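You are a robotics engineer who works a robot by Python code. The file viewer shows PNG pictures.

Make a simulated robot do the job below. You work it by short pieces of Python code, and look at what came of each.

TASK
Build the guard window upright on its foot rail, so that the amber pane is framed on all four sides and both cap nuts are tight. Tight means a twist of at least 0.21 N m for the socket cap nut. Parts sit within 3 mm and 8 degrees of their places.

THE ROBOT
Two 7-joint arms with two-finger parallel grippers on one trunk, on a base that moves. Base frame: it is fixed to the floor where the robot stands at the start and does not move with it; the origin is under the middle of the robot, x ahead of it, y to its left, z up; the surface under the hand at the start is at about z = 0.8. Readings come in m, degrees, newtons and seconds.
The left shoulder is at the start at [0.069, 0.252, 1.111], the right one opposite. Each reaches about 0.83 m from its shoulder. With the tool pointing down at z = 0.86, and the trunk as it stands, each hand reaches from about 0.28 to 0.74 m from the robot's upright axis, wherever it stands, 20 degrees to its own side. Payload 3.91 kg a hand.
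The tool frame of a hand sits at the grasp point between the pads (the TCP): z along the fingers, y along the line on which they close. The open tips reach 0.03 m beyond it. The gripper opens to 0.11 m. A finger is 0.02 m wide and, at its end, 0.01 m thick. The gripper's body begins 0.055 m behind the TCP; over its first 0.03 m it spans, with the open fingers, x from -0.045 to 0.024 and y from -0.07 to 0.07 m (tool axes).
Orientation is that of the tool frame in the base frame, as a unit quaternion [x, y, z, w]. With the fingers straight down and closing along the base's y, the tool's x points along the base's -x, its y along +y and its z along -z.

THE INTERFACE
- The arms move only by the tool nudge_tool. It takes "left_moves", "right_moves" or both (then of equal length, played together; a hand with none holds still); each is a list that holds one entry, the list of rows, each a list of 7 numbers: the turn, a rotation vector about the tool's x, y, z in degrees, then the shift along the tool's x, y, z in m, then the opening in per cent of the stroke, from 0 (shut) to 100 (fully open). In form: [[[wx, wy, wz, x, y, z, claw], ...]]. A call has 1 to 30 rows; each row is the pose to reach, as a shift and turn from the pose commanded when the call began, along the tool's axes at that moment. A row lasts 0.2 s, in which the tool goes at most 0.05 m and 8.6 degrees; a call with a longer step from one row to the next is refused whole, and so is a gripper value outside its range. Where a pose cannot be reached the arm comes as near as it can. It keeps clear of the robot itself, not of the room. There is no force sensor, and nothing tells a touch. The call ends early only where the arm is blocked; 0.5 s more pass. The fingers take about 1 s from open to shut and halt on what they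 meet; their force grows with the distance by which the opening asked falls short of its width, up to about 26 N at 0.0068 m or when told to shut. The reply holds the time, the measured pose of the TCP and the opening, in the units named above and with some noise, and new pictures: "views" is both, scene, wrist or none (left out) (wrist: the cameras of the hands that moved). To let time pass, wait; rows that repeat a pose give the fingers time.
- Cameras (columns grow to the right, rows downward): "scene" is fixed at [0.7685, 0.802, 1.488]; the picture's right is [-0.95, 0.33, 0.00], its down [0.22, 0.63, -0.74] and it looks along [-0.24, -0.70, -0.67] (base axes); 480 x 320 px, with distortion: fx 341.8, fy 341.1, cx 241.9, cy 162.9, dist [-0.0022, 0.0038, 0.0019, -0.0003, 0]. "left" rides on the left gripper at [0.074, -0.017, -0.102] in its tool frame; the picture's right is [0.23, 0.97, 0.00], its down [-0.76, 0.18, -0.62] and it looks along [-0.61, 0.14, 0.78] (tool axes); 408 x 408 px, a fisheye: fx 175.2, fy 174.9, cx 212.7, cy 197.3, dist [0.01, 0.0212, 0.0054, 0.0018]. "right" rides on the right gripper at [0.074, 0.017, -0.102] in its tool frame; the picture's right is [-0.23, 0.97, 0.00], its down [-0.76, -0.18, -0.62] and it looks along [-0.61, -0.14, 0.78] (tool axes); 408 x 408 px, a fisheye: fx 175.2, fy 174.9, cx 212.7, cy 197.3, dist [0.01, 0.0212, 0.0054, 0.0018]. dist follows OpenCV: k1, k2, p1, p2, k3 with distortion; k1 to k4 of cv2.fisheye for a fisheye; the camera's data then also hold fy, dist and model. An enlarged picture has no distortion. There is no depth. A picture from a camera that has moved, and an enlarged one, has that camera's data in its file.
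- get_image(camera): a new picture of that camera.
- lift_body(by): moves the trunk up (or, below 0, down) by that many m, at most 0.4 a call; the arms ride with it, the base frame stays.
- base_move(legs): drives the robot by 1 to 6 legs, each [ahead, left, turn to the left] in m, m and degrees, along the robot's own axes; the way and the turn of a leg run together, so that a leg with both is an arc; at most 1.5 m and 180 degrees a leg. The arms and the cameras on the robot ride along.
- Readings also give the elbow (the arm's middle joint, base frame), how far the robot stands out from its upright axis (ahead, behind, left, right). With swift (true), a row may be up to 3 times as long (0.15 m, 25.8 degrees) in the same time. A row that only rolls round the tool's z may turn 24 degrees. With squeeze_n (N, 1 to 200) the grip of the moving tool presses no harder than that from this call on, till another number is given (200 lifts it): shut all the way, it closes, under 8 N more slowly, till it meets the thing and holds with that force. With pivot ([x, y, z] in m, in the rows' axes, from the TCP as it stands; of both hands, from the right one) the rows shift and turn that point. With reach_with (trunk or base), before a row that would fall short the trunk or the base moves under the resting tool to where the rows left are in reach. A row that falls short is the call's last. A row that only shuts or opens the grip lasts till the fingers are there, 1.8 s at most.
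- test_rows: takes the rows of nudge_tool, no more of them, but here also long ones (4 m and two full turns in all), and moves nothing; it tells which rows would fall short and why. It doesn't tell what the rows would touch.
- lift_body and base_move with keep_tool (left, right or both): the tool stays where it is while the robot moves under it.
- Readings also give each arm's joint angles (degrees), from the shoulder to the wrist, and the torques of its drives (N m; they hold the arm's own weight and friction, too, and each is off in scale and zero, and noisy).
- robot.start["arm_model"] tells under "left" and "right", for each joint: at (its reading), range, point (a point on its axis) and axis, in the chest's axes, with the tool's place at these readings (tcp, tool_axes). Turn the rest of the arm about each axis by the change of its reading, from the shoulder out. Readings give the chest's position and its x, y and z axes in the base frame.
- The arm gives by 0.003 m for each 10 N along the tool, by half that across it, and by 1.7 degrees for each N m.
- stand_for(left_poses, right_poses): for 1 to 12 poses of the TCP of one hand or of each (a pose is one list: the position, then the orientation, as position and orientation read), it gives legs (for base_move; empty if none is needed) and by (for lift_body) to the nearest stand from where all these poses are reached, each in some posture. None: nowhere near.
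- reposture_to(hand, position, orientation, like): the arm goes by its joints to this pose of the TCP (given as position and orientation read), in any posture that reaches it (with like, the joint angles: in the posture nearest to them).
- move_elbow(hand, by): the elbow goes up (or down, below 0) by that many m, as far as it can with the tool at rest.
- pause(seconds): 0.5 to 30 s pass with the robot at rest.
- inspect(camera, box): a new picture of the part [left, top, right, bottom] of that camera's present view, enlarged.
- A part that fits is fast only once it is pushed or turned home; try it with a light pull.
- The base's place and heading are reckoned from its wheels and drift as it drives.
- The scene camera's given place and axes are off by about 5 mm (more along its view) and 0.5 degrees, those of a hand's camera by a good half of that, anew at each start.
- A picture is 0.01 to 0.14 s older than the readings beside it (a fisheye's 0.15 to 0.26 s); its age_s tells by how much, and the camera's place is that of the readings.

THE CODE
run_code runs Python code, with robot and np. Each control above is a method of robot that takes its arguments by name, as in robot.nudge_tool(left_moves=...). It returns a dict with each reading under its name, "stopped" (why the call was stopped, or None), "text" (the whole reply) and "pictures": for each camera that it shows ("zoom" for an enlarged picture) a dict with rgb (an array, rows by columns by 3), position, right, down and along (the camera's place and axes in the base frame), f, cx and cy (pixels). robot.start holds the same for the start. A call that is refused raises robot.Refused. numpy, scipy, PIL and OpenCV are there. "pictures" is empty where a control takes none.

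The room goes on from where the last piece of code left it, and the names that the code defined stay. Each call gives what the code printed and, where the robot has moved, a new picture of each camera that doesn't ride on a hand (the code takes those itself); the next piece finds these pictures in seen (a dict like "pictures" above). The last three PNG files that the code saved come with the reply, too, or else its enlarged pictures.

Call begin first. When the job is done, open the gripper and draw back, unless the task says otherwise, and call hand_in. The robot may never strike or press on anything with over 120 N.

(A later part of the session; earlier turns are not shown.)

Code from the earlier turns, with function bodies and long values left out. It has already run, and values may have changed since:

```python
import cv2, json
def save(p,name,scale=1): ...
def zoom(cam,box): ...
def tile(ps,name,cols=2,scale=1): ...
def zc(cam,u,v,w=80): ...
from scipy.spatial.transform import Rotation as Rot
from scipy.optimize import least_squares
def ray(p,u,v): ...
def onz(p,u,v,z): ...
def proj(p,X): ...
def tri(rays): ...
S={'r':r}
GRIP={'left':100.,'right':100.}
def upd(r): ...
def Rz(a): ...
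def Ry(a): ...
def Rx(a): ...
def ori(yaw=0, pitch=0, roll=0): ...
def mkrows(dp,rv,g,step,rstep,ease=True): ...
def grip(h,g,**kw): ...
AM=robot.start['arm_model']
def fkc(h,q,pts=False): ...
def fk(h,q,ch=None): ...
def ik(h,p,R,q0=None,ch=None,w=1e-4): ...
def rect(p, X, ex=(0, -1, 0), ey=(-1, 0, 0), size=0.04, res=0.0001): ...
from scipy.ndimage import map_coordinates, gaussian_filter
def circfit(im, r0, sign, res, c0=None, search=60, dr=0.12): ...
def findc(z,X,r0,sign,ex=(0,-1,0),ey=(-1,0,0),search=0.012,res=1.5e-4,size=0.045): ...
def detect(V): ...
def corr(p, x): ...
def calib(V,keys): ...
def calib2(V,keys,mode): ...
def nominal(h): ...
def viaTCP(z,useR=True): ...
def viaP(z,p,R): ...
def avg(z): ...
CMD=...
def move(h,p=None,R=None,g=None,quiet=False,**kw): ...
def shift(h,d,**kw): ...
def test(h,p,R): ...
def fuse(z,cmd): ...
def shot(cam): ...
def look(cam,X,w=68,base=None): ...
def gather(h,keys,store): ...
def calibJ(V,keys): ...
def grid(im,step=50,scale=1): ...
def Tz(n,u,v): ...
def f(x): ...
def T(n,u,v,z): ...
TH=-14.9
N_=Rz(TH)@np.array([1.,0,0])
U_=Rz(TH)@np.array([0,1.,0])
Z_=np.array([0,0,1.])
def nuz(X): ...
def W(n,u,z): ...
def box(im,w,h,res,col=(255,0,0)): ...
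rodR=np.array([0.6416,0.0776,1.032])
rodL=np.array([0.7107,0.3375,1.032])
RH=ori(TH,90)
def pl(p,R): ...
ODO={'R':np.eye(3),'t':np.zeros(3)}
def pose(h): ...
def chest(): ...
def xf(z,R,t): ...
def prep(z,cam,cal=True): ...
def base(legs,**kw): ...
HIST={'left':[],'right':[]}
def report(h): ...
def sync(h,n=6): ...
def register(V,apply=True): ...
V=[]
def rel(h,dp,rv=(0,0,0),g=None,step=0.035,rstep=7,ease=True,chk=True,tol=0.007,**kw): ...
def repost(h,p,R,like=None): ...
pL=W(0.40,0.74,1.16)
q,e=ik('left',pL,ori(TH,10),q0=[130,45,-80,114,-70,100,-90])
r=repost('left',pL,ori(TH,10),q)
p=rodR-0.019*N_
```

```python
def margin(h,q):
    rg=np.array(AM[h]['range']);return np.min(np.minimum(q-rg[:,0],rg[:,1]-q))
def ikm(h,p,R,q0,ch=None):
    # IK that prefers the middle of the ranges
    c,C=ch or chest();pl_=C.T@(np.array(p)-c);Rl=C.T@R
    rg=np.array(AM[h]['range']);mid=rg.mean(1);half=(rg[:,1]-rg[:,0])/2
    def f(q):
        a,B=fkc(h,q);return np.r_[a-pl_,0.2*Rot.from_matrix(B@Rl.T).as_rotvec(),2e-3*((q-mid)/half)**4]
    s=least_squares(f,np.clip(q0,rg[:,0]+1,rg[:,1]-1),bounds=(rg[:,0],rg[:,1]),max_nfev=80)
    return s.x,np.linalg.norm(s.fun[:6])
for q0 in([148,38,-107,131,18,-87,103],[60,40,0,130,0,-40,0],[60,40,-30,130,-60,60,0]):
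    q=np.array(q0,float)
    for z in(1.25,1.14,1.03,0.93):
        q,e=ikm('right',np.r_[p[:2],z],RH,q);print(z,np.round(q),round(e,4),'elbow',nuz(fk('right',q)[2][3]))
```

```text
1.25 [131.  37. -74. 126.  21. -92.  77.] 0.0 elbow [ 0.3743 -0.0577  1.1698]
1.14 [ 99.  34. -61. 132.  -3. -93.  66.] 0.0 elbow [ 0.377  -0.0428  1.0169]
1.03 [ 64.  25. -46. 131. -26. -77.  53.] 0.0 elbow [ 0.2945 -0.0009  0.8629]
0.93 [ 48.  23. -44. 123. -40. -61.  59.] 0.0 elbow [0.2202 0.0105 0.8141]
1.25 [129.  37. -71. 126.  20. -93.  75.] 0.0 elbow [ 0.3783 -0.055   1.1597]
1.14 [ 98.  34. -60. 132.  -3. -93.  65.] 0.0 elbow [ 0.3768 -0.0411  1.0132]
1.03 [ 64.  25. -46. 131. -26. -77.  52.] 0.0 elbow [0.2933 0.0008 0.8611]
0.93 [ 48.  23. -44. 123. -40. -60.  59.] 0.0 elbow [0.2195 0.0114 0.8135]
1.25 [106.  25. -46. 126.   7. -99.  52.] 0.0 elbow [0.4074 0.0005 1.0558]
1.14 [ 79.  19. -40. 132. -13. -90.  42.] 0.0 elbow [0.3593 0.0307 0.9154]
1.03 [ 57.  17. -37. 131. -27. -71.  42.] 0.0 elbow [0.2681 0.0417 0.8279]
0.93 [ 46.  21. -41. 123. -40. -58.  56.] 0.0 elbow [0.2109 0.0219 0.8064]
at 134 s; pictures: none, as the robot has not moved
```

```python
move('right',np.r_[p[:2],1.26],RH)
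q=np.array(S['r']['right_joint angles']);q[4]+=180;q[5]*=-1;q[6]+=180
q,e=ik('right',np.r_[p[:2],1.26],RH,q);print(q,e)
r=repost('right',np.r_[p[:2],1.26],RH,q)
move('right',np.r_[p[:2],1.16],RH)
print(nuz(np.array(S['r']['right_elbow'])))
for z in(1.03,0.93):
    print(z,test('right',np.r_[p[:2],z],RH))
save(shot('right'),'a.png',2); save(look('scene',rodR+[0,0,0.08],w=150),'b.png',2)
```

```text
right nuz [0.5811 0.24   1.26  ] meas-cmd mm [ 0.7  0.8 -0.2] deg [ 0.11 -0.23  0.11] w 0.0301 q [154.9, 38.3, -97.7, 124.6, -149.8, 83.1, -86.7]
[154.8296  38.5103 -97.7315 124.6083  30.4628 -83.1696  93.1056] 5.222727368757513e-10
Traceback (most recent call last):
  File "code29", line 5, in <module>
    r=repost('right',np.r_[p[:2],1.26],RH,q)
  File "code26", line 5, in repost
    r=upd(robot.reposture_to(hand=h,position=[float(x) for x in po],orientation=[float(x) for x in Rot.from_matrix(Ro).as_quat()],**kw))
          ~~~~~~~~~~~~~~~~~~^^^^^^^^^^^^^^^^^^^^^^^^^^^^^^^^^^^^^^^^^^^^^^^^^^^^^^^^^^^^^^^^^^^^^^^^^^^^^^^^^^^^^^^^^^^^^^^^^^^^^^^^^^^
Refused: it found no way there; nothing moved
at 136 s; pictures: scene
```

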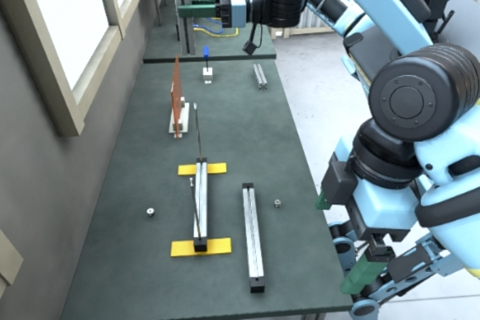

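```python
q=np.array(S['r']['right_joint angles']);q[5]=35
p1,R1,_=fk('right',q);print(nuz(p1),R1)
move('right',p1,R1)
q=np.array(S['r']['right_joint angles']);q[4]+=180;q[5]*=-1;q[6]+=180
q,e=ik('right',p1,R1,q);print(q,e)
r=repost('right',p1,R1,q)
move('right',np.r_[p[:2],1.26],RH)
move('right',np.r_[p[:2],1.16],RH)
print(nuz(np.array(S['r']['right_elbow'])))
for z in(1.03,0.93):
    print(z,test('right',np.r_[p[:2],z],RH))
save(shot('right'),'a.png',2); save(look('scene',rodR+[0,0,0.08],w=150),'b.png',2)
```

```text
[0.5169 0.3829 1.2531] [[-0.04   -0.5499  0.8342]
 [-0.0081  0.8351  0.5501]
 [-0.9992  0.0153 -0.0379]]
right nuz [0.5169 0.3829 1.2531] meas-cmd mm [-1.3  1.5  2. ] deg [ 0.   -0.26  0.16] w 0.0301 q [145.1, 38.5, -86.7, 124.7, -144.5, 39.6, -98.1]
[144.9017  38.7847 -86.7561 124.9973  35.5333 -39.7303  81.9709] 9.577317546033237e-10
Traceback (most recent call last):
  File "code30", line 7, in <module>
    r=repost('right',p1,R1,q)
  File "code26", line 5, in repost
    r=upd(robot.reposture_to(hand=h,position=[float(x) for x in po],orientation=[float(x) for x in Rot.from_matrix(Ro).as_quat()],**kw))
          ~~~~~~~~~~~~~~~~~~^^^^^^^^^^^^^^^^^^^^^^^^^^^^^^^^^^^^^^^^^^^^^^^^^^^^^^^^^^^^^^^^^^^^^^^^^^^^^^^^^^^^^^^^^^^^^^^^^^^^^^^^^^^
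Refused: it found no way there; nothing moved
at 138 s; pictures: scene
```

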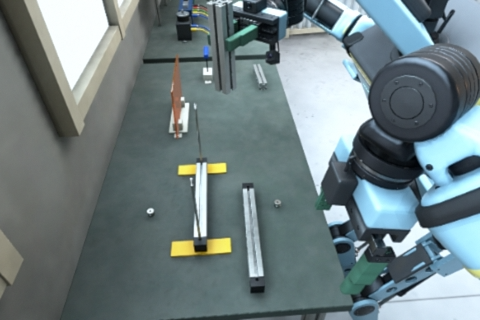

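```python
q=np.array(S['r']['right_joint angles']);q[5]=12
p1,R1,_=fk('right',q);print(nuz(p1))
move('right',p1,R1)
q=np.array(S['r']['right_joint angles']);q[4]+=180;q[5]*=-1;q[6]+=180
q,e=ik('right',p1,R1,q);print(q,e)
r=repost('right',p1,R1,q)
```

```text
[0.4379 0.4265 1.2696]
right nuz [0.4379 0.4265 1.2696] meas-cmd mm [-0.3 -0.6  2.3] deg [ 0.14 -0.08  0.41] w 0.0301 q [143.5, 38.2, -84.8, 124.2, -139.2, 12.2, -104.1]
[143.1636  38.3639 -84.5835 124.6802  40.5086 -13.0072  76.013 ] 6.886279446877707e-09
Traceback (most recent call last):
  File "code31", line 7, in <module>
    r=repost('right',p1,R1,q)
  File "code26", line 5, in repost
    r=upd(robot.reposture_to(hand=h,position=[float(x) for x in po],orientation=[float(x) for x in Rot.from_matrix(Ro).as_quat()],**kw))
          ~~~~~~~~~~~~~~~~~~^^^^^^^^^^^^^^^^^^^^^^^^^^^^^^^^^^^^^^^^^^^^^^^^^^^^^^^^^^^^^^^^^^^^^^^^^^^^^^^^^^^^^^^^^^^^^^^^^^^^^^^^^^^
Refused: it found no way there; nothing moved
at 140 s; pictures: scene
```

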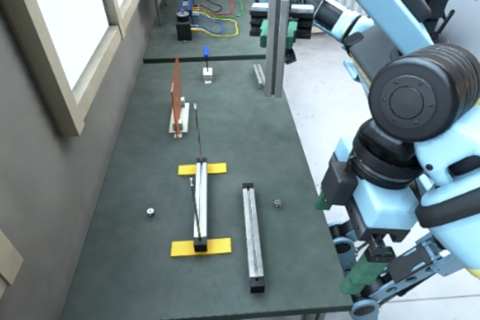

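```python
q=np.array(S['r']['right_joint angles']);q[3]=100;q[5]=15
p1,R1,P=fk('right',q);print(nuz(p1),nuz(P[5]))
move('right',p1,R1)
q=np.array(S['r']['right_joint angles']);q[4]+=180;q[5]*=-1;q[6]+=180
q,e=ik('right',p1,R1,q);print(q,e)
try: r=repost('right',p1,R1,q)
except Exception as ex: print(ex)
```

```text
[0.6179 0.3402 1.3509] [0.5009 0.1948 1.3155]
right nuz [0.6179 0.3402 1.3509] meas-cmd mm [-0.8  2.   1.9] deg [ 0.13 -0.33  0.18] w 0.0301 q [144.1, 37.8, -85.2, 99.8, -140.6, 14.8, -102.6]
[144.2046  38.2273 -85.6148  99.976   39.8563 -14.6864  77.3328] 4.427478737418716e-09
it found no way there; nothing moved
at 142 s; pictures: scene
```

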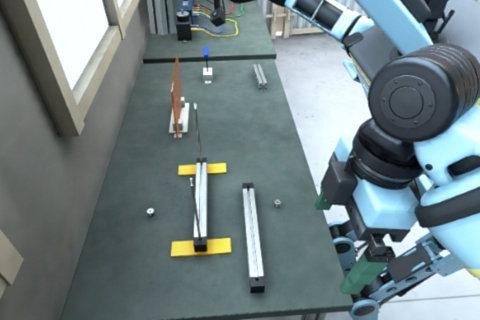

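```python
def jstep(h,ch,quiet=False):
    q=np.array(S['r'][h+'_joint angles']);pa,Ra,_=fk(h,q)
    for k,v in ch.items(): q[k]=v
    pb,Rb,_=fk(h,q);p0,R0=CMD[h]
    return move(h,p0+(pb-pa),Rb@Ra.T@R0,quiet=quiet)
jstep('right',{5:-30})
```

```text
right nuz [0.4802 0.3699 1.3842] meas-cmd mm [-0.7 -0.5  1.1] deg [ 0.01 -0.27  0.31] w 0.0301 q [144.0, 38.2, -85.3, 99.7, -141.4, -30.5, -101.8]
at 145 s; pictures: scene
```

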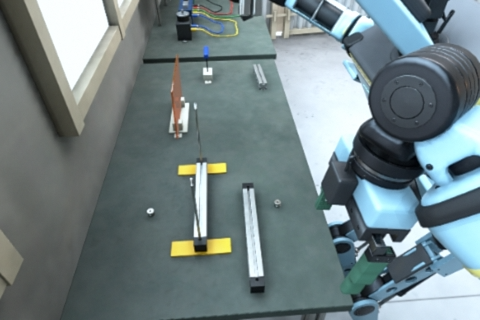

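```python
q=np.array(S['r']['right_joint angles'])
for k in range(1,7):
    qq=q.copy();qq[4]+=30*k;qq[6]+=30*k; print(nuz(fk('right',qq)[0]))
for k in range(1,10):
    jstep('right',{4:q[4]+20*k,5:-30,6:q[6]+20*k})
```

```text
[0.4983 0.3486 1.4268]
[0.535  0.3244 1.4504]
[0.5804 0.3037 1.45  ]
[0.6223 0.292  1.4255]
[0.6495 0.2925 1.3836]
[0.6546 0.305  1.3356]
right nuz [0.4914 0.357  1.4127] meas-cmd mm [-0.9 -0.9  1.1] deg [ 0.08 -0.15  0.42] w 0.0301 q [142.3, 37.8, -83.0, 99.3, -124.7, -29.0, -79.3]
right nuz [0.5097 0.3377 1.4397] meas-cmd mm [-1.9  1.   0.9] deg [ 0.25 -0.15  0.5 ] w 0.0301 q [139.3, 37.2, -78.5, 99.2, -105.0, -27.1, -60.0]
right nuz [0.5334 0.3147 1.4592] meas-cmd mm [-1.4  0.9  1.4] deg [ 0.04 -0.43  0.21] w 0.0301 q [135.6, 36.4, -72.8, 98.8, -84.6, -25.8, -41.5]
right nuz [0.5621 0.2911 1.4683] meas-cmd mm [-1.1  1.2  1.9] deg [ 0.27 -0.22  0.24] w 0.0301 q [131.5, 34.9, -66.3, 98.5, -60.3, -25.9, -26.4]
right nuz [0.5898 0.2751 1.4645] meas-cmd mm [0.  1.1 2.6] deg [ 0.21 -0.33  0.12] w 0.0301 q [125.9, 32.4, -58.3, 98.2, -39.0, -25.9, -9.9]
right nuz [0.6157 0.2676 1.4507] meas-cmd mm [-1.8  1.6  1.4] deg [ 0.24 -0.34  0.09] w 0.0301 q [120.8, 29.9, -51.6, 98.7, -16.7, -28.3, 8.3]
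right nuz [0.6307 0.2748 1.4316] meas-cmd mm [-1.6  1.   2. ] deg [-0.01 -0.22 -0.13] w 0.0301 q [116.3, 26.4, -44.2, 98.7, 4.9, -30.2, 25.7]
right nuz [0.632  0.291  1.4157] meas-cmd mm [0.1 1.5 0.3] deg [ 0.01 -0.15  0.16] w 0.0301 q [112.1, 20.9, -35.6, 98.3, 24.8, -32.6, 44.3]
right nuz [0.6183 0.3113 1.4095] meas-cmd mm [-1.7  0.3 -0.1] deg [-0.   -0.32  0.22] w 0.0301 q [107.1, 13.4, -25.7, 98.3, 42.9, -36.1, 64.2]
at 165 s; pictures: scene
```

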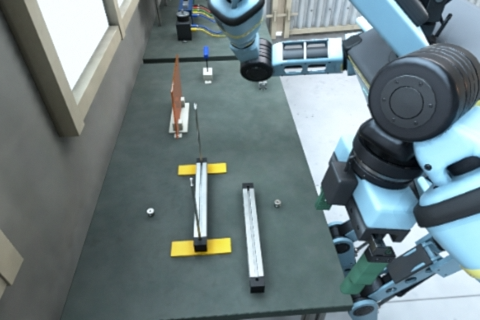

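```python
print(CMD['right'][1],RH)
move('right',np.r_[p[:2],1.26],RH)
def elb(h): return nuz(ODO['R']@np.array(S['r'][h+'_elbow'])+ODO['t'])
print(elb('right'))
move('right',np.r_[p[:2],1.16],RH)
print(elb('right'))
for z in(1.03,0.93):
    print(z,test('right',np.r_[p[:2],z],RH))
save(shot('right'),'a.png',2); save(look('scene',rodR+[0,0,0.08],w=150),'b.png',2)
```

```text
[[-0.0919 -0.6612  0.7446]
 [ 0.7837  0.4132  0.4637]
 [-0.6143  0.6262  0.4802]] [[-0.      0.2571  0.9664]
 [ 0.      0.9664 -0.2571]
 [-1.      0.     -0.    ]]
right nuz [0.5811 0.24   1.26  ] meas-cmd mm [-1.3  1.6  1.3] deg [-0.07 -0.09  0.11] w 0.0301 q [114.3, 28.0, -50.9, 124.4, 12.8, -98.3, 57.0]
[ 0.4066 -0.0169  1.0886]
right nuz [0.5811 0.24   1.16  ] meas-cmd mm [-1.   0.7  1.5] deg [-0.16 -0.02  0.02] w 0.0301 q [102.3, 32.6, -58.4, 131.2, 0.9, -94.4, 63.8]
[ 0.3849 -0.037   1.0243]
1.03 every row is in reach
0.93 every row is in reach
at 170 s; pictures: scene, a.png, b.png
```

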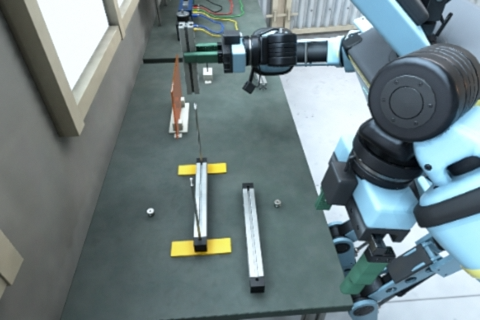

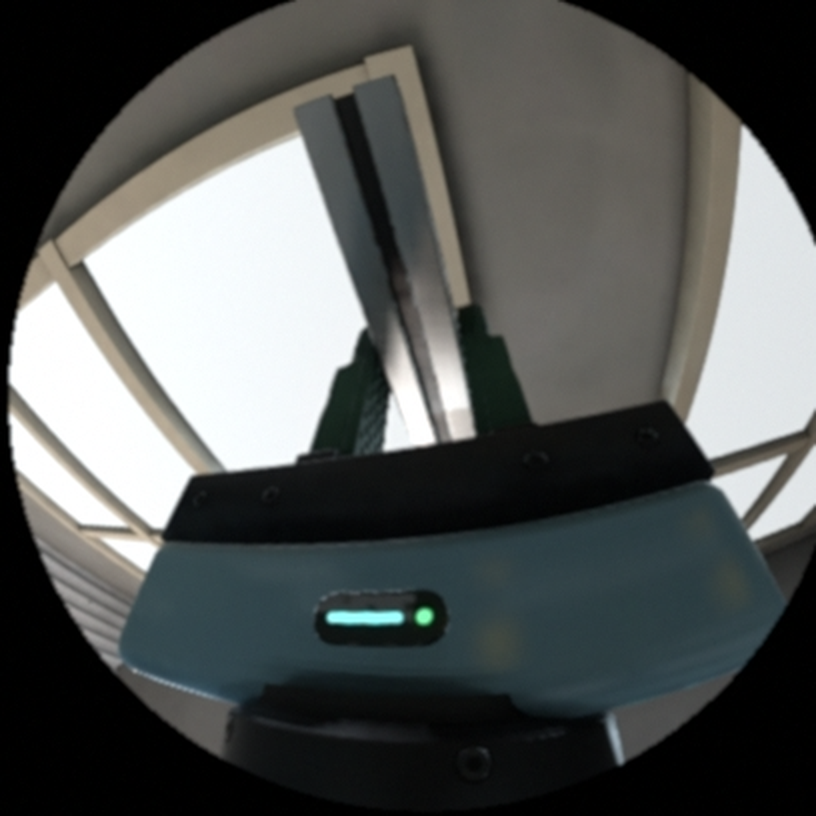

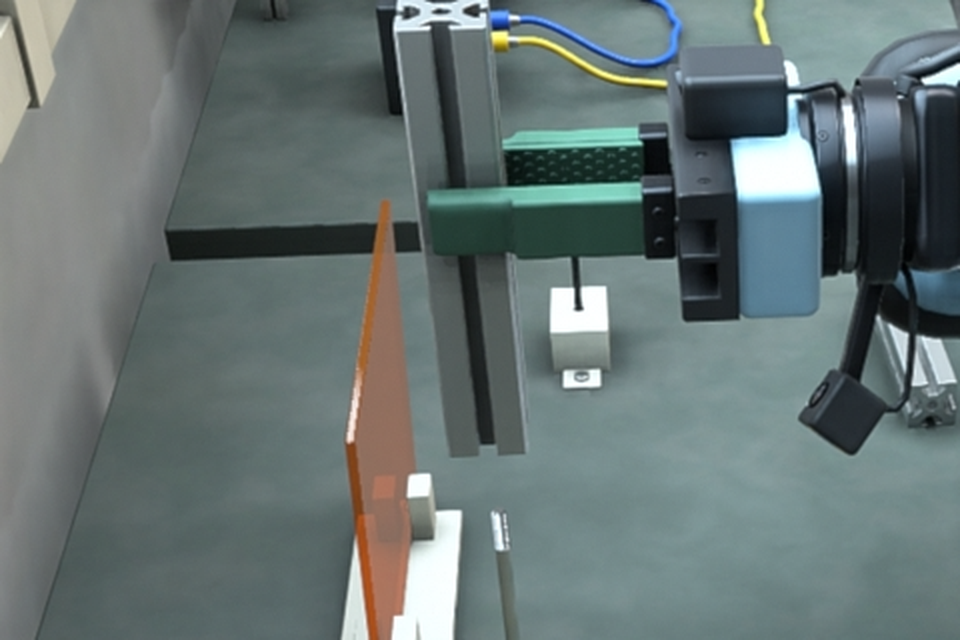

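```python
def lift(by,keep=None):
    kw={} if keep is None else dict(keep_tool=keep)
    r=upd(robot.lift_body(by=by,**kw)); r=upd(robot.pause(seconds=0.5))
    print('chest',nuz(chest()[0]),r['trunk travel left (down, up)'],'pitch',np.degrees(np.arccos(chest()[1][2,2])))
    for h in CMD:
        if keep not in(h,'both'): CMD[h]=pose(h);HIST[h]=[]
        report(h)
    return r
move('right',np.r_[p[:2],1.18],RH)
lift(0.12,'right')
print(elb('right'))
r=upd(robot.move_elbow(hand='right',by=0.08));print([l for l in r['text'].split('\n') if 'reach' in l]);report('right');print(elb('right'))
```

```text
right nuz [0.5811 0.24   1.18  ] meas-cmd mm [0.8 1.7 1.5] deg [-0.09  0.07  0.11] w 0.0301 q [105.4, 32.0, -57.4, 130.2, 3.9, -95.4, 63.0]
chest [0.0431 0.374  1.2306] [-0.482, 0.033] pitch 15.377416498374194
left nuz [0.4016 0.7405 1.2791] meas-cmd mm [0. 0. 0.] deg [0. 0. 0.] w 0.1102 q [129.5, 69.1, -73.0, 112.7, -72.2, 115.5, -131.3]
right nuz [0.5811 0.24   1.18  ] meas-cmd mm [1.1 1.7 1.9] deg [-0.18  0.14  0.02] w 0.0301 q [81.4, 36.6, -71.9, 123.9, -12.5, -82.7, 76.7]
[ 0.3263 -0.0539  1.1196]
[]
right nuz [0.5811 0.24   1.18  ] meas-cmd mm [2.3 0.7 1.1] deg [ 0.   -0.    0.02] w 0.0301 q [98.3, 38.6, -91.6, 123.6, -7.6, -84.9, 91.8]
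[ 0.3347 -0.0608  1.1965]
at 175 s; pictures: scene
```

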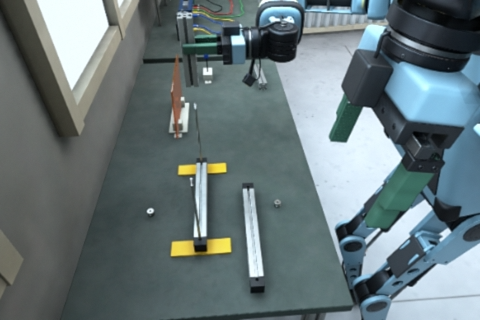

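```python
from scipy.signal import find_peaks
def edges(z,X,ex,ey=(0,0,-1),half=0.022,h=0.006,res=5e-5,top=6,thr=0.15):
    im=rect(z,X,ex,ey,(2*half,h),res).astype(float).mean(2); pr=gaussian_filter(im.mean(0),2); g=np.gradient(np.sqrt(pr+1))
    pk,_=find_peaks(np.abs(g),height=np.abs(g).max()*thr,distance=8); pk=sorted(sorted(pk,key=lambda i:-abs(g[i]))[:top])
    return ' '.join('%+.2f(%+.0f)'%((i-len(pr)/2)*res*1e3,g[i]*100) for i in pk)
def lines(im,xs,res,ys=(),col=(255,0,0)):
    im=im.copy();H,Wd=im.shape[:2]
    for x in xs:
        c=int(round(Wd/2+x/res))
        for y0 in range(0,H,24): cv2.line(im,(c,y0),(c,y0+8),col,1)
    for y in ys:
        c=int(round(H/2+y/res))
        for x0 in range(0,Wd,24): cv2.line(im,(x0,c),(x0+8,c),col,1)
    return im
def enh(im,g=0.7): 
    a=im.astype(float);a=(a-a.min())/(np.percentile(a,99.5)-a.min());return (np.clip(a,0,1)**g*255).astype(np.uint8)
def postcheck(h,rod,zb,tip=1.032):
    upd(robot.pause(seconds=0.5))
    at=lambda z:np.r_[rod[:2],z]
    zs=look('scene',at(zb+0.005),w=80); zt=look('scene',at(zb+0.135),w=80)
    zh=look(h,at(zb+0.008)-0.01*N_,w=80); zh2=look(h,at(zb+0.08)-0.015*N_,w=80)
    print('scene (n) rod ',edges(zs,at(min(tip-0.025,zb-0.02)),N_,half=0.006,h=0.01))
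    print('scene (n) low ',edges(zs,at(zb+0.01)+0.015*U_,N_))
    print('scene (n) high',edges(zt,at(zb+0.145)+0.015*U_,N_))
    print('hand  (u) rod ',edges(zh,at(min(tip-0.004,zb-0.004)),U_,half=0.006,h=0.003))
    print('hand  (u) low ',edges(zh,at(zb+0.01)-0.015*N_,U_))
    print('hand  (u) high',edges(zh2,at(zb+0.07)-0.015*N_,U_))
    a=lines(enh(rect(zs,at(zb)+0.015*U_,N_,-Z_,(0.05,0.07),1e-4)),[-0.015,0,0.015],1e-4,[0])
    a2=lines(enh(rect(zs,at(zb),N_,-Z_,(0.03,0.07),1e-4)),[0],1e-4,[zb-tip])
    b=lines(enh(rect(zh,at(zb)-0.015*N_,U_,-Z_,(0.05,0.07),1e-4)),[-0.015,0,0.015],1e-4,[0])
    b2=lines(enh(rect(zh,at(zb),U_,-Z_,(0.03,0.07),1e-4)),[0],1e-4,[zb-tip])
    save({'rgb':np.hstack([a,a2,b,b2])},'a.png')
    return zs,zt,zh,zh2
move('right',np.r_[p[:2],1.136],RH,step=0.015)
o=postcheck('right',rodR,1.136-0.095)
```

```text
right nuz [0.5811 0.24   1.136 ] meas-cmd mm [0.4 0.7 0.2] deg [-0.08 -0.01  0.1 ] w 0.0301 q [93.3, 38.1, -94.6, 121.6, -14.4, -84.3, 95.0]
scene (n) rod  +0.20(-5) +3.15(+17)
scene (n) low  -14.15(+6) -13.10(-17) -2.25(-17) +3.55(+22) +4.55(-9) +15.65(+10)
scene (n) high -15.10(-33) -14.55(+32) -13.85(-26) +3.90(+39) +15.15(+25) +16.10(-24)
hand  (u) rod  -4.95(+46) -3.05(-49) -1.10(+34) +0.05(-43) +0.65(+11)
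hand  (u) low  -14.50(-19) -2.65(-37) -1.45(+19) +2.70(+39) +15.00(+33) +20.40(-58)
hand  (u) high -14.25(-41) -13.55(-63) -2.35(-44) +0.15(+27) +15.30(+37) +20.40(-63)
at 177 s; pictures: scene, a.png
```

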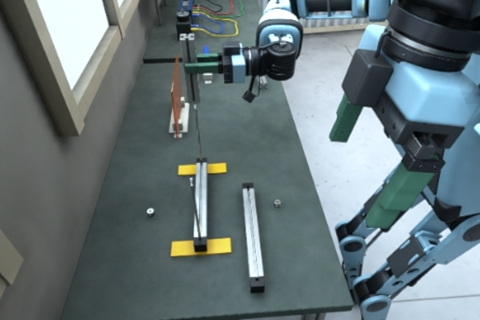

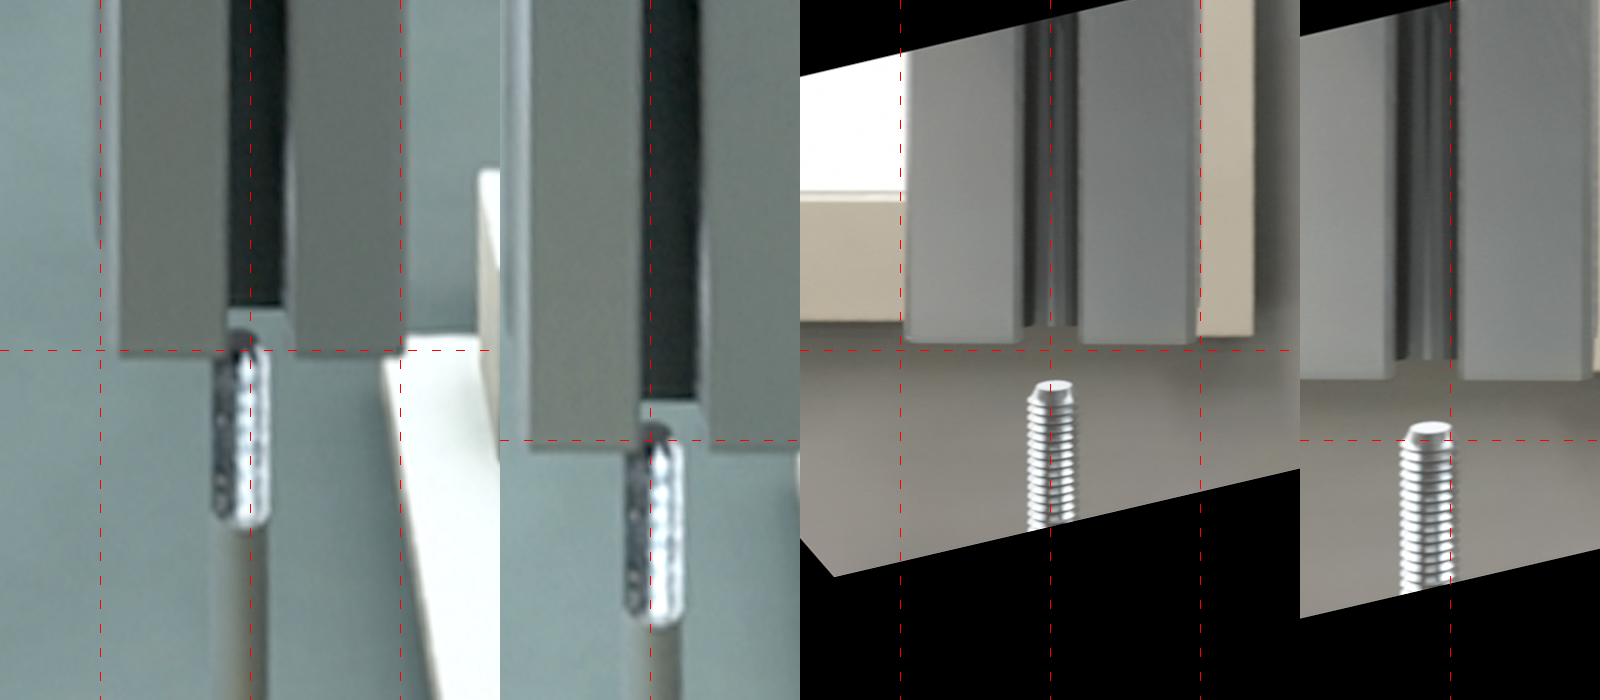

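```python
rodR=rodR-0.002*U_+0.0003*N_
shift('right',-0.0021*U_-0.0002*N_+[0,0,-0.004],step=0.01)
o=postcheck('right',rodR,CMD['right'][0][2]-0.0945)
```

```text
right nuz [0.5809 0.2379 1.132 ] meas-cmd mm [1.4 1.4 1.2] deg [-0.08 -0.01  0.1 ] w 0.0301 q [92.9, 38.4, -94.7, 121.6, -14.8, -84.0, 95.2]
scene (n) rod  -0.05(-4) +3.00(+17)
scene (n) low  -14.40(+7) -13.35(-16) -2.40(-18) +3.30(+27) +4.35(-13) +15.50(+9)
scene (n) high -15.35(-28) -14.80(+26) -14.10(-23) +3.65(+34) +14.95(+25) +15.85(-23)
hand  (u) rod  -2.90(+48) -0.95(-48) +0.95(+36) +2.15(-42)
hand  (u) low  -14.45(-22) -2.55(-37) -1.35(+19) +2.80(+40) +15.15(+33) +21.05(-59)
hand  (u) high -14.20(-49) -13.55(-41) -2.30(-42) +14.50(+35) +15.45(+40) +21.05(-60)
at 178 s; pictures: scene, a.png
```

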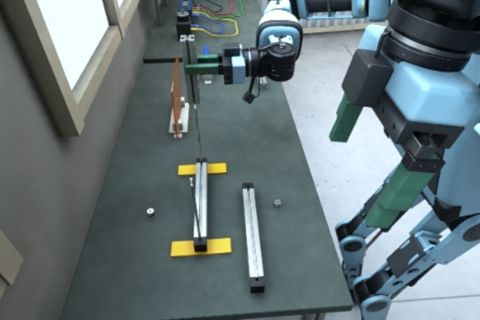

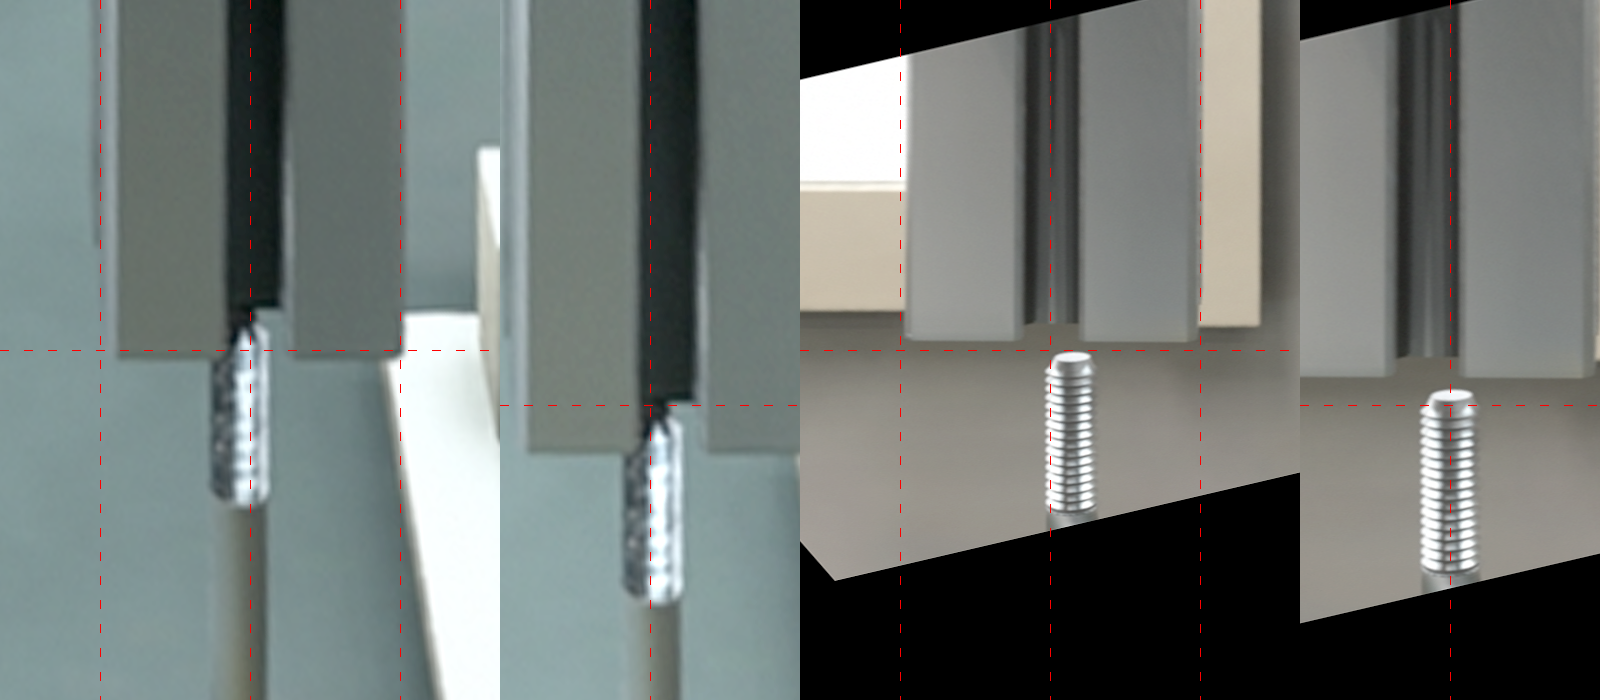

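```python
print(S['r']['right_joint torques'])
shift('right',-0.0002*U_+[0,0,-0.008],step=0.003); print(S['r']['right_joint torques'])
shift('right',[0,0,-0.008],step=0.003); print(S['r']['right_joint torques'])
o=postcheck('right',rodR,CMD['right'][0][2]-0.0945)
```

```text
[11.48, 0.53, 6.1, 1.63, -1.63, -0.27, 0.17]
right nuz [0.5809 0.2377 1.124 ] meas-cmd mm [1.4 0.5 1. ] deg [ 0.   -0.    0.18] w 0.0301 q [91.8, 38.5, -95.0, 121.2, -16.2, -83.7, 95.9]
[11.33, 2.27, 6.02, 1.76, -1.52, -0.4, 0.12]
right nuz [0.5809 0.2377 1.116 ] meas-cmd mm [ 1.3  1.6 -0.1] deg [ 0.08  0.01 -0.06] w 0.0301 q [91.8, 38.2, -96.3, 120.6, -17.0, -83.8, 96.9]
[11.51, 1.16, 5.72, 1.87, -1.44, -0.44, 0.06]
scene (n) rod  -2.55(-3) +0.25(-4) +3.05(+22)
scene (n) low  -14.40(+9) -13.30(-15) -2.45(-19) +3.45(+20) +15.35(+42)
scene (n) high -15.30(-31) -14.70(+30) -14.05(-24) -2.30(-15) +3.70(+36) +14.95(+21)
hand  (u) rod  -2.30(+23) -1.40(-30) +1.00(+8) +3.40(+10)
hand  (u) low  -3.40(-18) -2.35(-37) -1.10(+18) +3.05(+39) +15.35(+36) +21.35(-57)
hand  (u) high -13.90(-49) -13.25(-43) -2.00(-43) +14.80(+36) +15.75(+49) +21.50(-64)
at 181 s; pictures: scene, a.png
```

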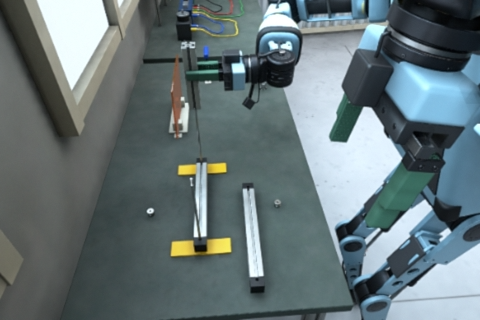

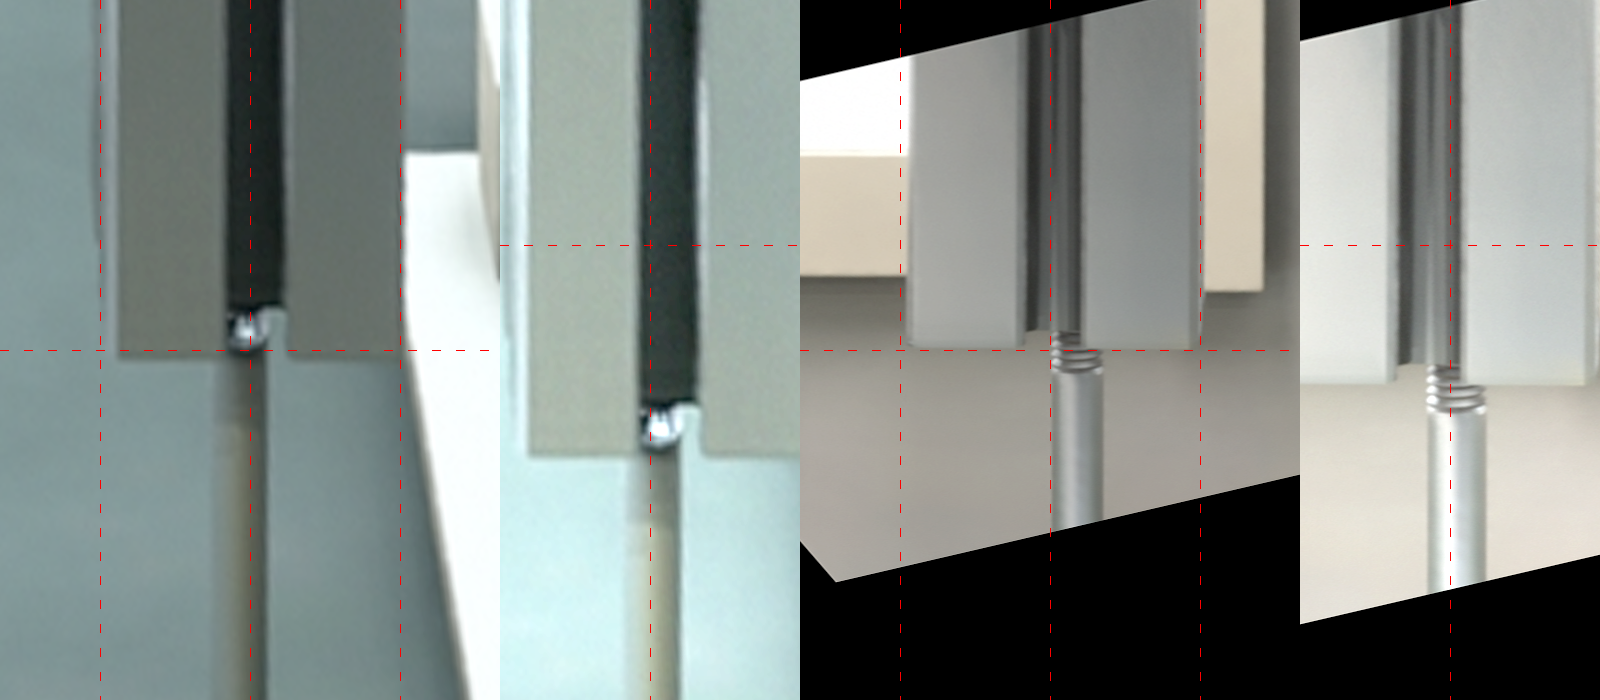

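```python
for k in range(3):
    shift('right',[0,0,-0.03],step=0.007); print(S['r']['right_joint torques'],elb('right'))
o=postcheck('right',rodR,CMD['right'][0][2]-0.0945)
```

```text
right nuz [0.5809 0.2377 1.086 ] meas-cmd mm [0.9 0.7 0.8] deg [ 0.   -0.    0.02] w 0.0301 q [88.8, 37.5, -98.2, 118.3, -21.0, -83.2, 99.4]
[11.41, 1.68, 5.82, 2.21, -1.51, -0.4, 0.15] [ 0.3298 -0.0568  1.1457]
right nuz [0.5809 0.2377 1.056 ] meas-cmd mm [-0.5  1.9  2.3] deg [-0.16 -0.02  0.18] w 0.0301 q [86.2, 36.7, -100.2, 115.9, -24.7, -82.9, 102.0]
[11.24, 0.83, 5.65, 3.26, -1.36, -0.51, 0.09] [ 0.3265 -0.0529  1.1343]
right nuz [0.5809 0.2377 1.026 ] meas-cmd mm [0.1 1.  1.8] deg [-0.07 -0.09  0.11] w 0.0301 q [82.7, 35.8, -100.9, 112.6, -28.5, -81.9, 104.3]
[11.22, 1.0, 5.32, 2.93, -1.48, -0.56, 0.17] [ 0.3203 -0.0462  1.1177]
scene (n) rod  -2.80(-10) +3.00(+22)
scene (n) low  -15.40(-7) -3.00(-18) +3.15(+13) +14.30(-9) +15.10(+14)
scene (n) high -15.85(-17) -15.20(+17) -14.50(-17) -2.50(-19) +3.25(+29) +15.35(+9)
hand  (u) rod  -2.70(-15) -1.55(+8) +0.15(-9) +1.65(-6) +3.15(+27)
hand  (u) low  -3.70(-18) -2.65(-38) -1.45(+20) +2.75(+38) +3.30(+17) +15.10(+17)
hand  (u) high -14.30(-41) -13.60(-63) -2.35(-42) +0.20(+29) +15.40(+33) +21.10(-62)
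at 187 s; pictures: scene, a.png
```

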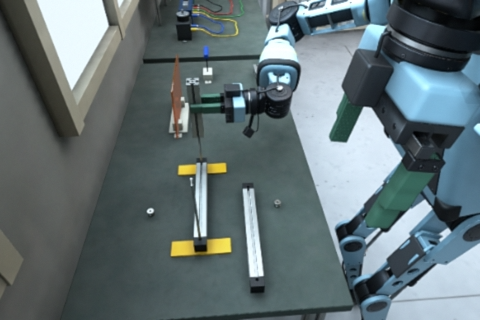

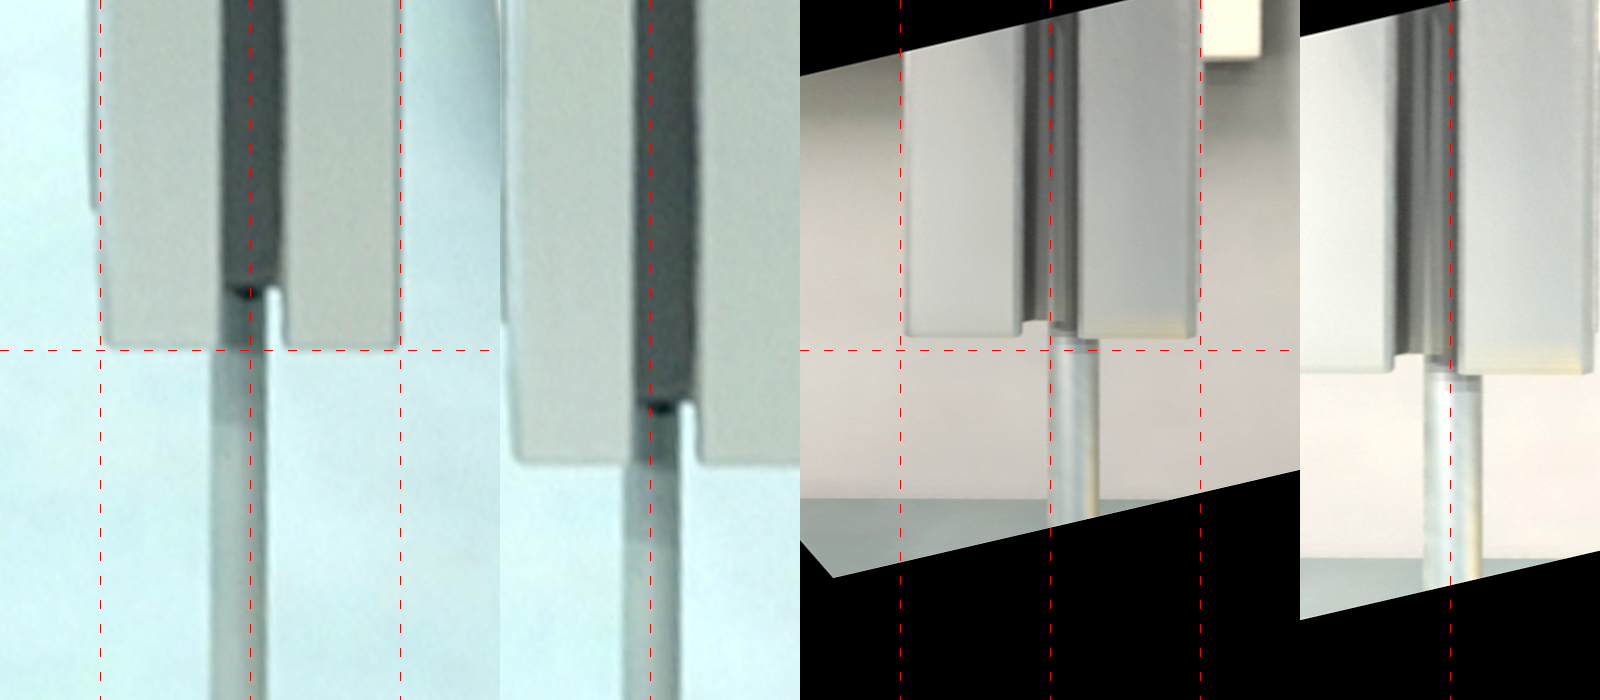

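```python
for k in range(3):
    shift('right',[0,0,-0.031],step=0.007); print(S['r']['right_joint torques'],elb('right'))
o=postcheck('right',rodR,CMD['right'][0][2]-0.0945)
```

```text
right nuz [0.5809 0.2377 0.995 ] meas-cmd mm [0.6 0.6 2.1] deg [-0.08 -0.01  0.1 ] w 0.0301 q [80.3, 34.6, -102.5, 109.0, -31.7, -81.3, 107.2]
[11.53, 1.04, 5.07, 2.73, -1.35, -0.57, 0.08] [ 0.3197 -0.046   1.0991]
right nuz [0.5809 0.2377 0.964 ] meas-cmd mm [0.8 1.8 0.8] deg [ 0.   -0.    0.18] w 0.0301 q [77.5, 33.0, -104.1, 104.5, -34.9, -80.6, 110.6]
[11.27, 1.22, 5.04, 3.5, -1.52, -0.67, 0.14] [ 0.3187 -0.0347  1.0875]
right nuz [0.5809 0.2377 0.933 ] meas-cmd mm [-0.3  1.7  1.8] deg [-0.16 -0.02  0.02] w 0.0301 q [75.0, 31.2, -105.4, 99.7, -37.5, -79.8, 113.9]
[11.43, 1.21, 5.42, 3.19, -1.34, -0.65, 0.18] [ 0.3173 -0.0261  1.0718]
scene (n) rod  -1.15(-15) +4.55(+13) +5.50(+5)
scene (n) low  -16.15(-17) -15.00(+19) -2.50(-18) +3.30(+21) +14.50(+7) +15.40(-3)
scene (n) high -15.45(-18) -14.80(+15) -14.05(-14) -2.30(-18) +3.75(+19) +21.80(+13)
hand  (u) rod  -3.45(-5) +0.70(-3) +1.50(+6) +2.80(+8) +4.65(+6) +5.80(+9)
hand  (u) low  -3.50(-16) -2.45(-42) -1.35(+20) +3.00(+24) +3.45(+33) +15.30(+13)
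hand  (u) high -14.10(-50) -13.45(-40) -2.15(-38) +14.65(+31) +15.60(+42) +21.25(-60)
at 193 s; pictures: scene, a.png
```

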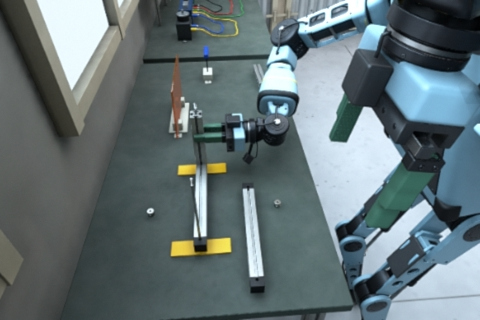

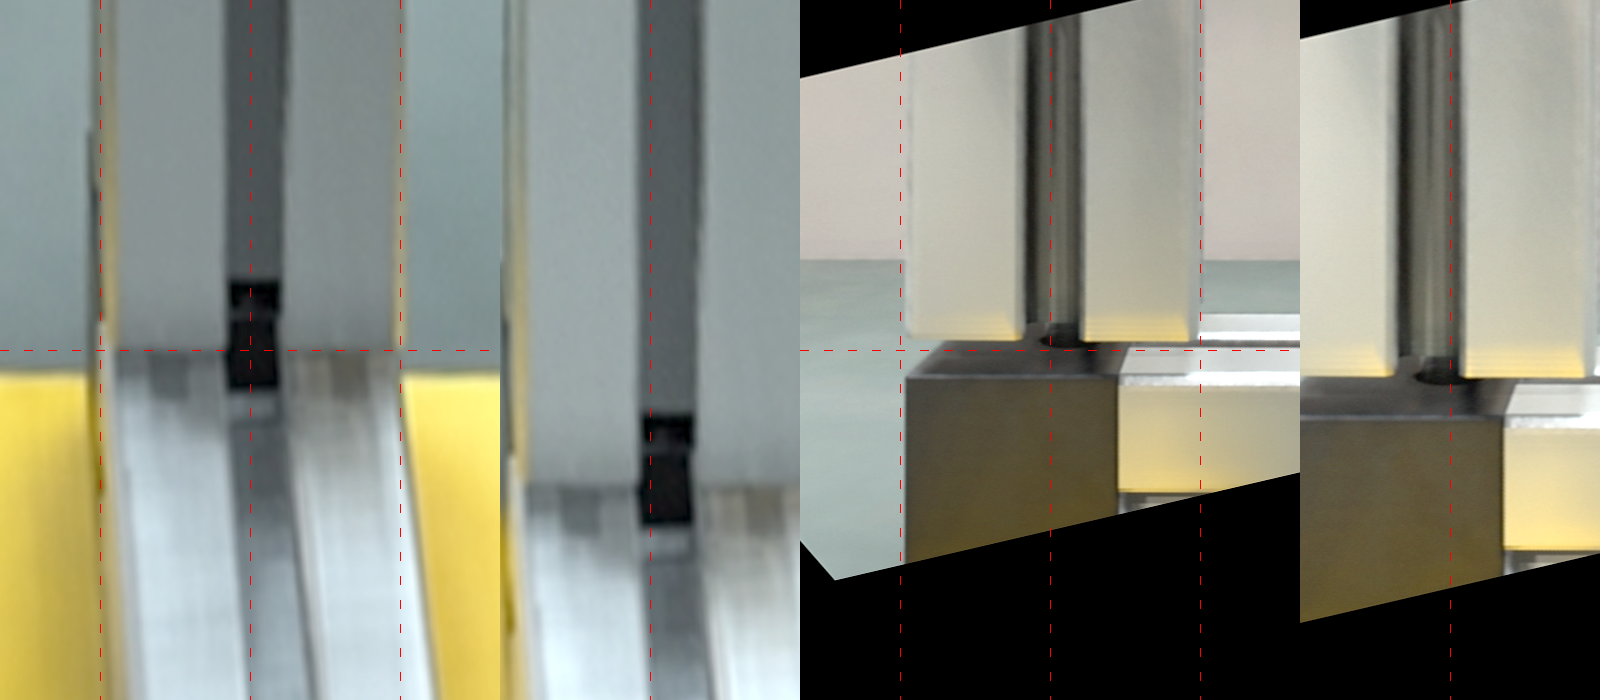

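```python
shift('right',[0,0,-0.0038],step=0.002)
z1=look('right',np.r_[rodR[:2],0.846]-0.01*N_,w=80)
grip('right',40);grip('right',55)
z2=look('right',np.r_[rodR[:2],0.846]-0.01*N_,w=80)
shift('right',-0.06*N_,step=0.012)
shift('right',[0,0,0.12],step=0.03)
tile([enh(rect(z,np.r_[rodR[:2],0.836]-0.015*N_,U_,-Z_,(0.05,0.05),1e-4)) for z in(z1,z2)],'a.png')
save(look('scene',np.r_[rodR[:2],0.93],w=130),'b.png',2)
```

```text
right nuz [0.5809 0.2377 0.9292] meas-cmd mm [1.8 0.7 1.9] deg [ 0.   -0.    0.18] w 0.0301 q [74.6, 31.0, -105.4, 99.0, -37.9, -79.6, 114.3]
right width 0.0436
right width 0.0608
right nuz [0.5209 0.2377 0.9292] meas-cmd mm [1.4 1.9 2. ] deg [-0.07 -0.09 -0.05] w 0.0608 q [72.1, 33.7, -108.1, 109.4, -41.5, -88.2, 111.4]
right nuz [0.5209 0.2377 1.0492] meas-cmd mm [0.9 0.4 0.5] deg [ 0.   -0.    0.18] w 0.0608 q [81.8, 38.8, -101.3, 125.8, -29.7, -91.0, 99.4]
at 199 s; pictures: scene, a.png, b.png
```

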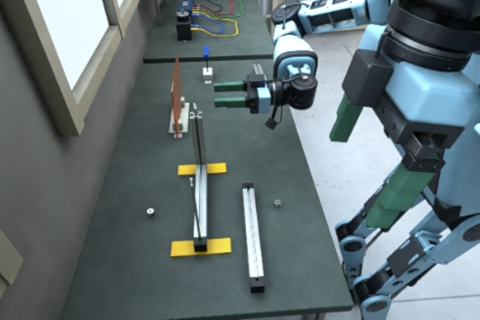

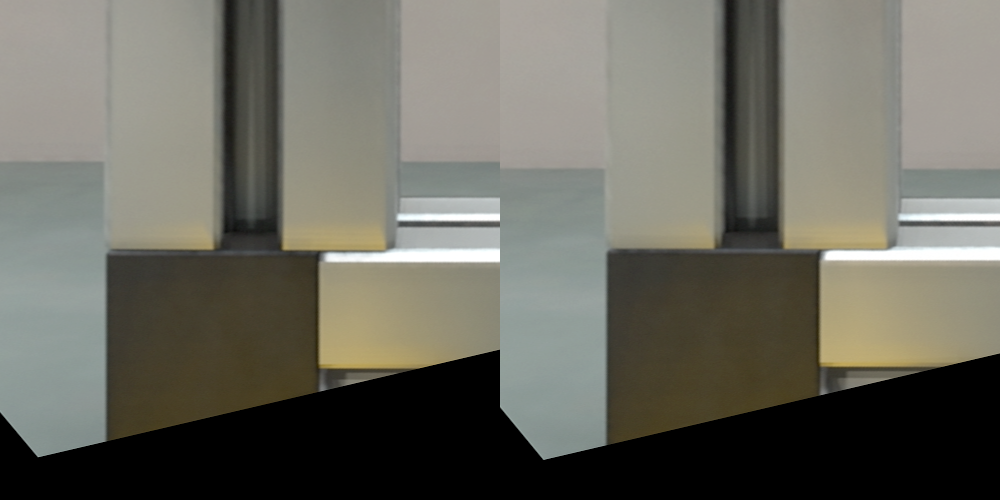

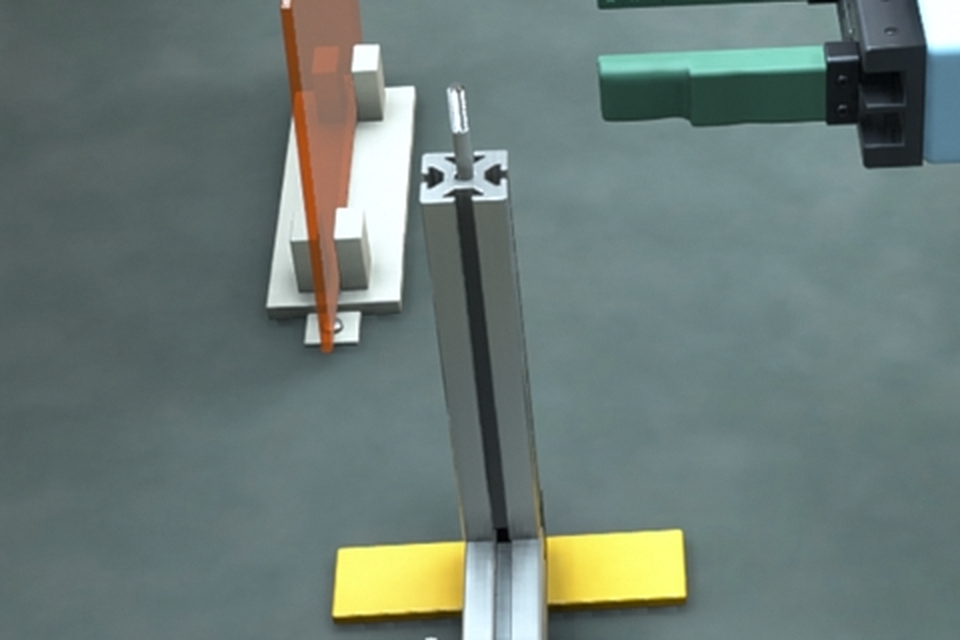

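```python
sync('right',12)
cB=np.array([0.2853,-0.3727,0.815]);angB=11.7
move('right',W(0.48,0.05,1.06),ori(10,55))
move('right',W(0.42,-0.15,1.0),ori(50,20))
def bar(c,ang):
    a=np.array([np.sin(np.radians(ang)),np.cos(np.radians(ang)),0]);return a
aB=bar(cB,angB); gB=cB+aB*0.017; gB[2]=0.834
move('right',gB+[0,0,0.08],ori(90-angB))
def barview(h,c,a,L=0.16,w=190):
    upd(robot.pause(seconds=0.5))
    z=look(h,np.r_[c[:2],0.83],w=w)
    im=rect(z,np.r_[c[:2],0.83],ex=-a,ey=np.cross(a,Z_)*-1,size=(0.2,0.07),res=1.5e-4)
    save({'rgb':box(im,L,0.03,1.5e-4)},'a.png')
barview('right',cB,aB)
```

```text
sync right [1.0991 0.9323 1.3417] [-0.0486 -0.0073  0.0968]
right nuz [0.48 0.05 1.06] meas-cmd mm [ 1.2 -0.1  1. ] deg [-0.07 -0.44  0.18] w 0.0608 q [108.7, 87.0, -106.4, 131.5, 48.7, -31.2, 40.7]
right nuz [ 0.42 -0.15  1.  ] meas-cmd mm [ 0.4 -1.   0.9] deg [ 0.32 -0.16  0.34] w 0.0608 q [105.9, 90.0, -99.7, 95.6, 107.5, -71.9, -63.9]
right nuz [ 0.3706 -0.2698  0.914 ] meas-cmd mm [ 3.8 -0.8 -0.8] deg [ 0.03 -0.16  0.17] w 0.0608 q [96.1, 89.0, -103.3, 83.4, 92.5, -68.0, -99.6]
at 206 s; pictures: scene, a.png
```

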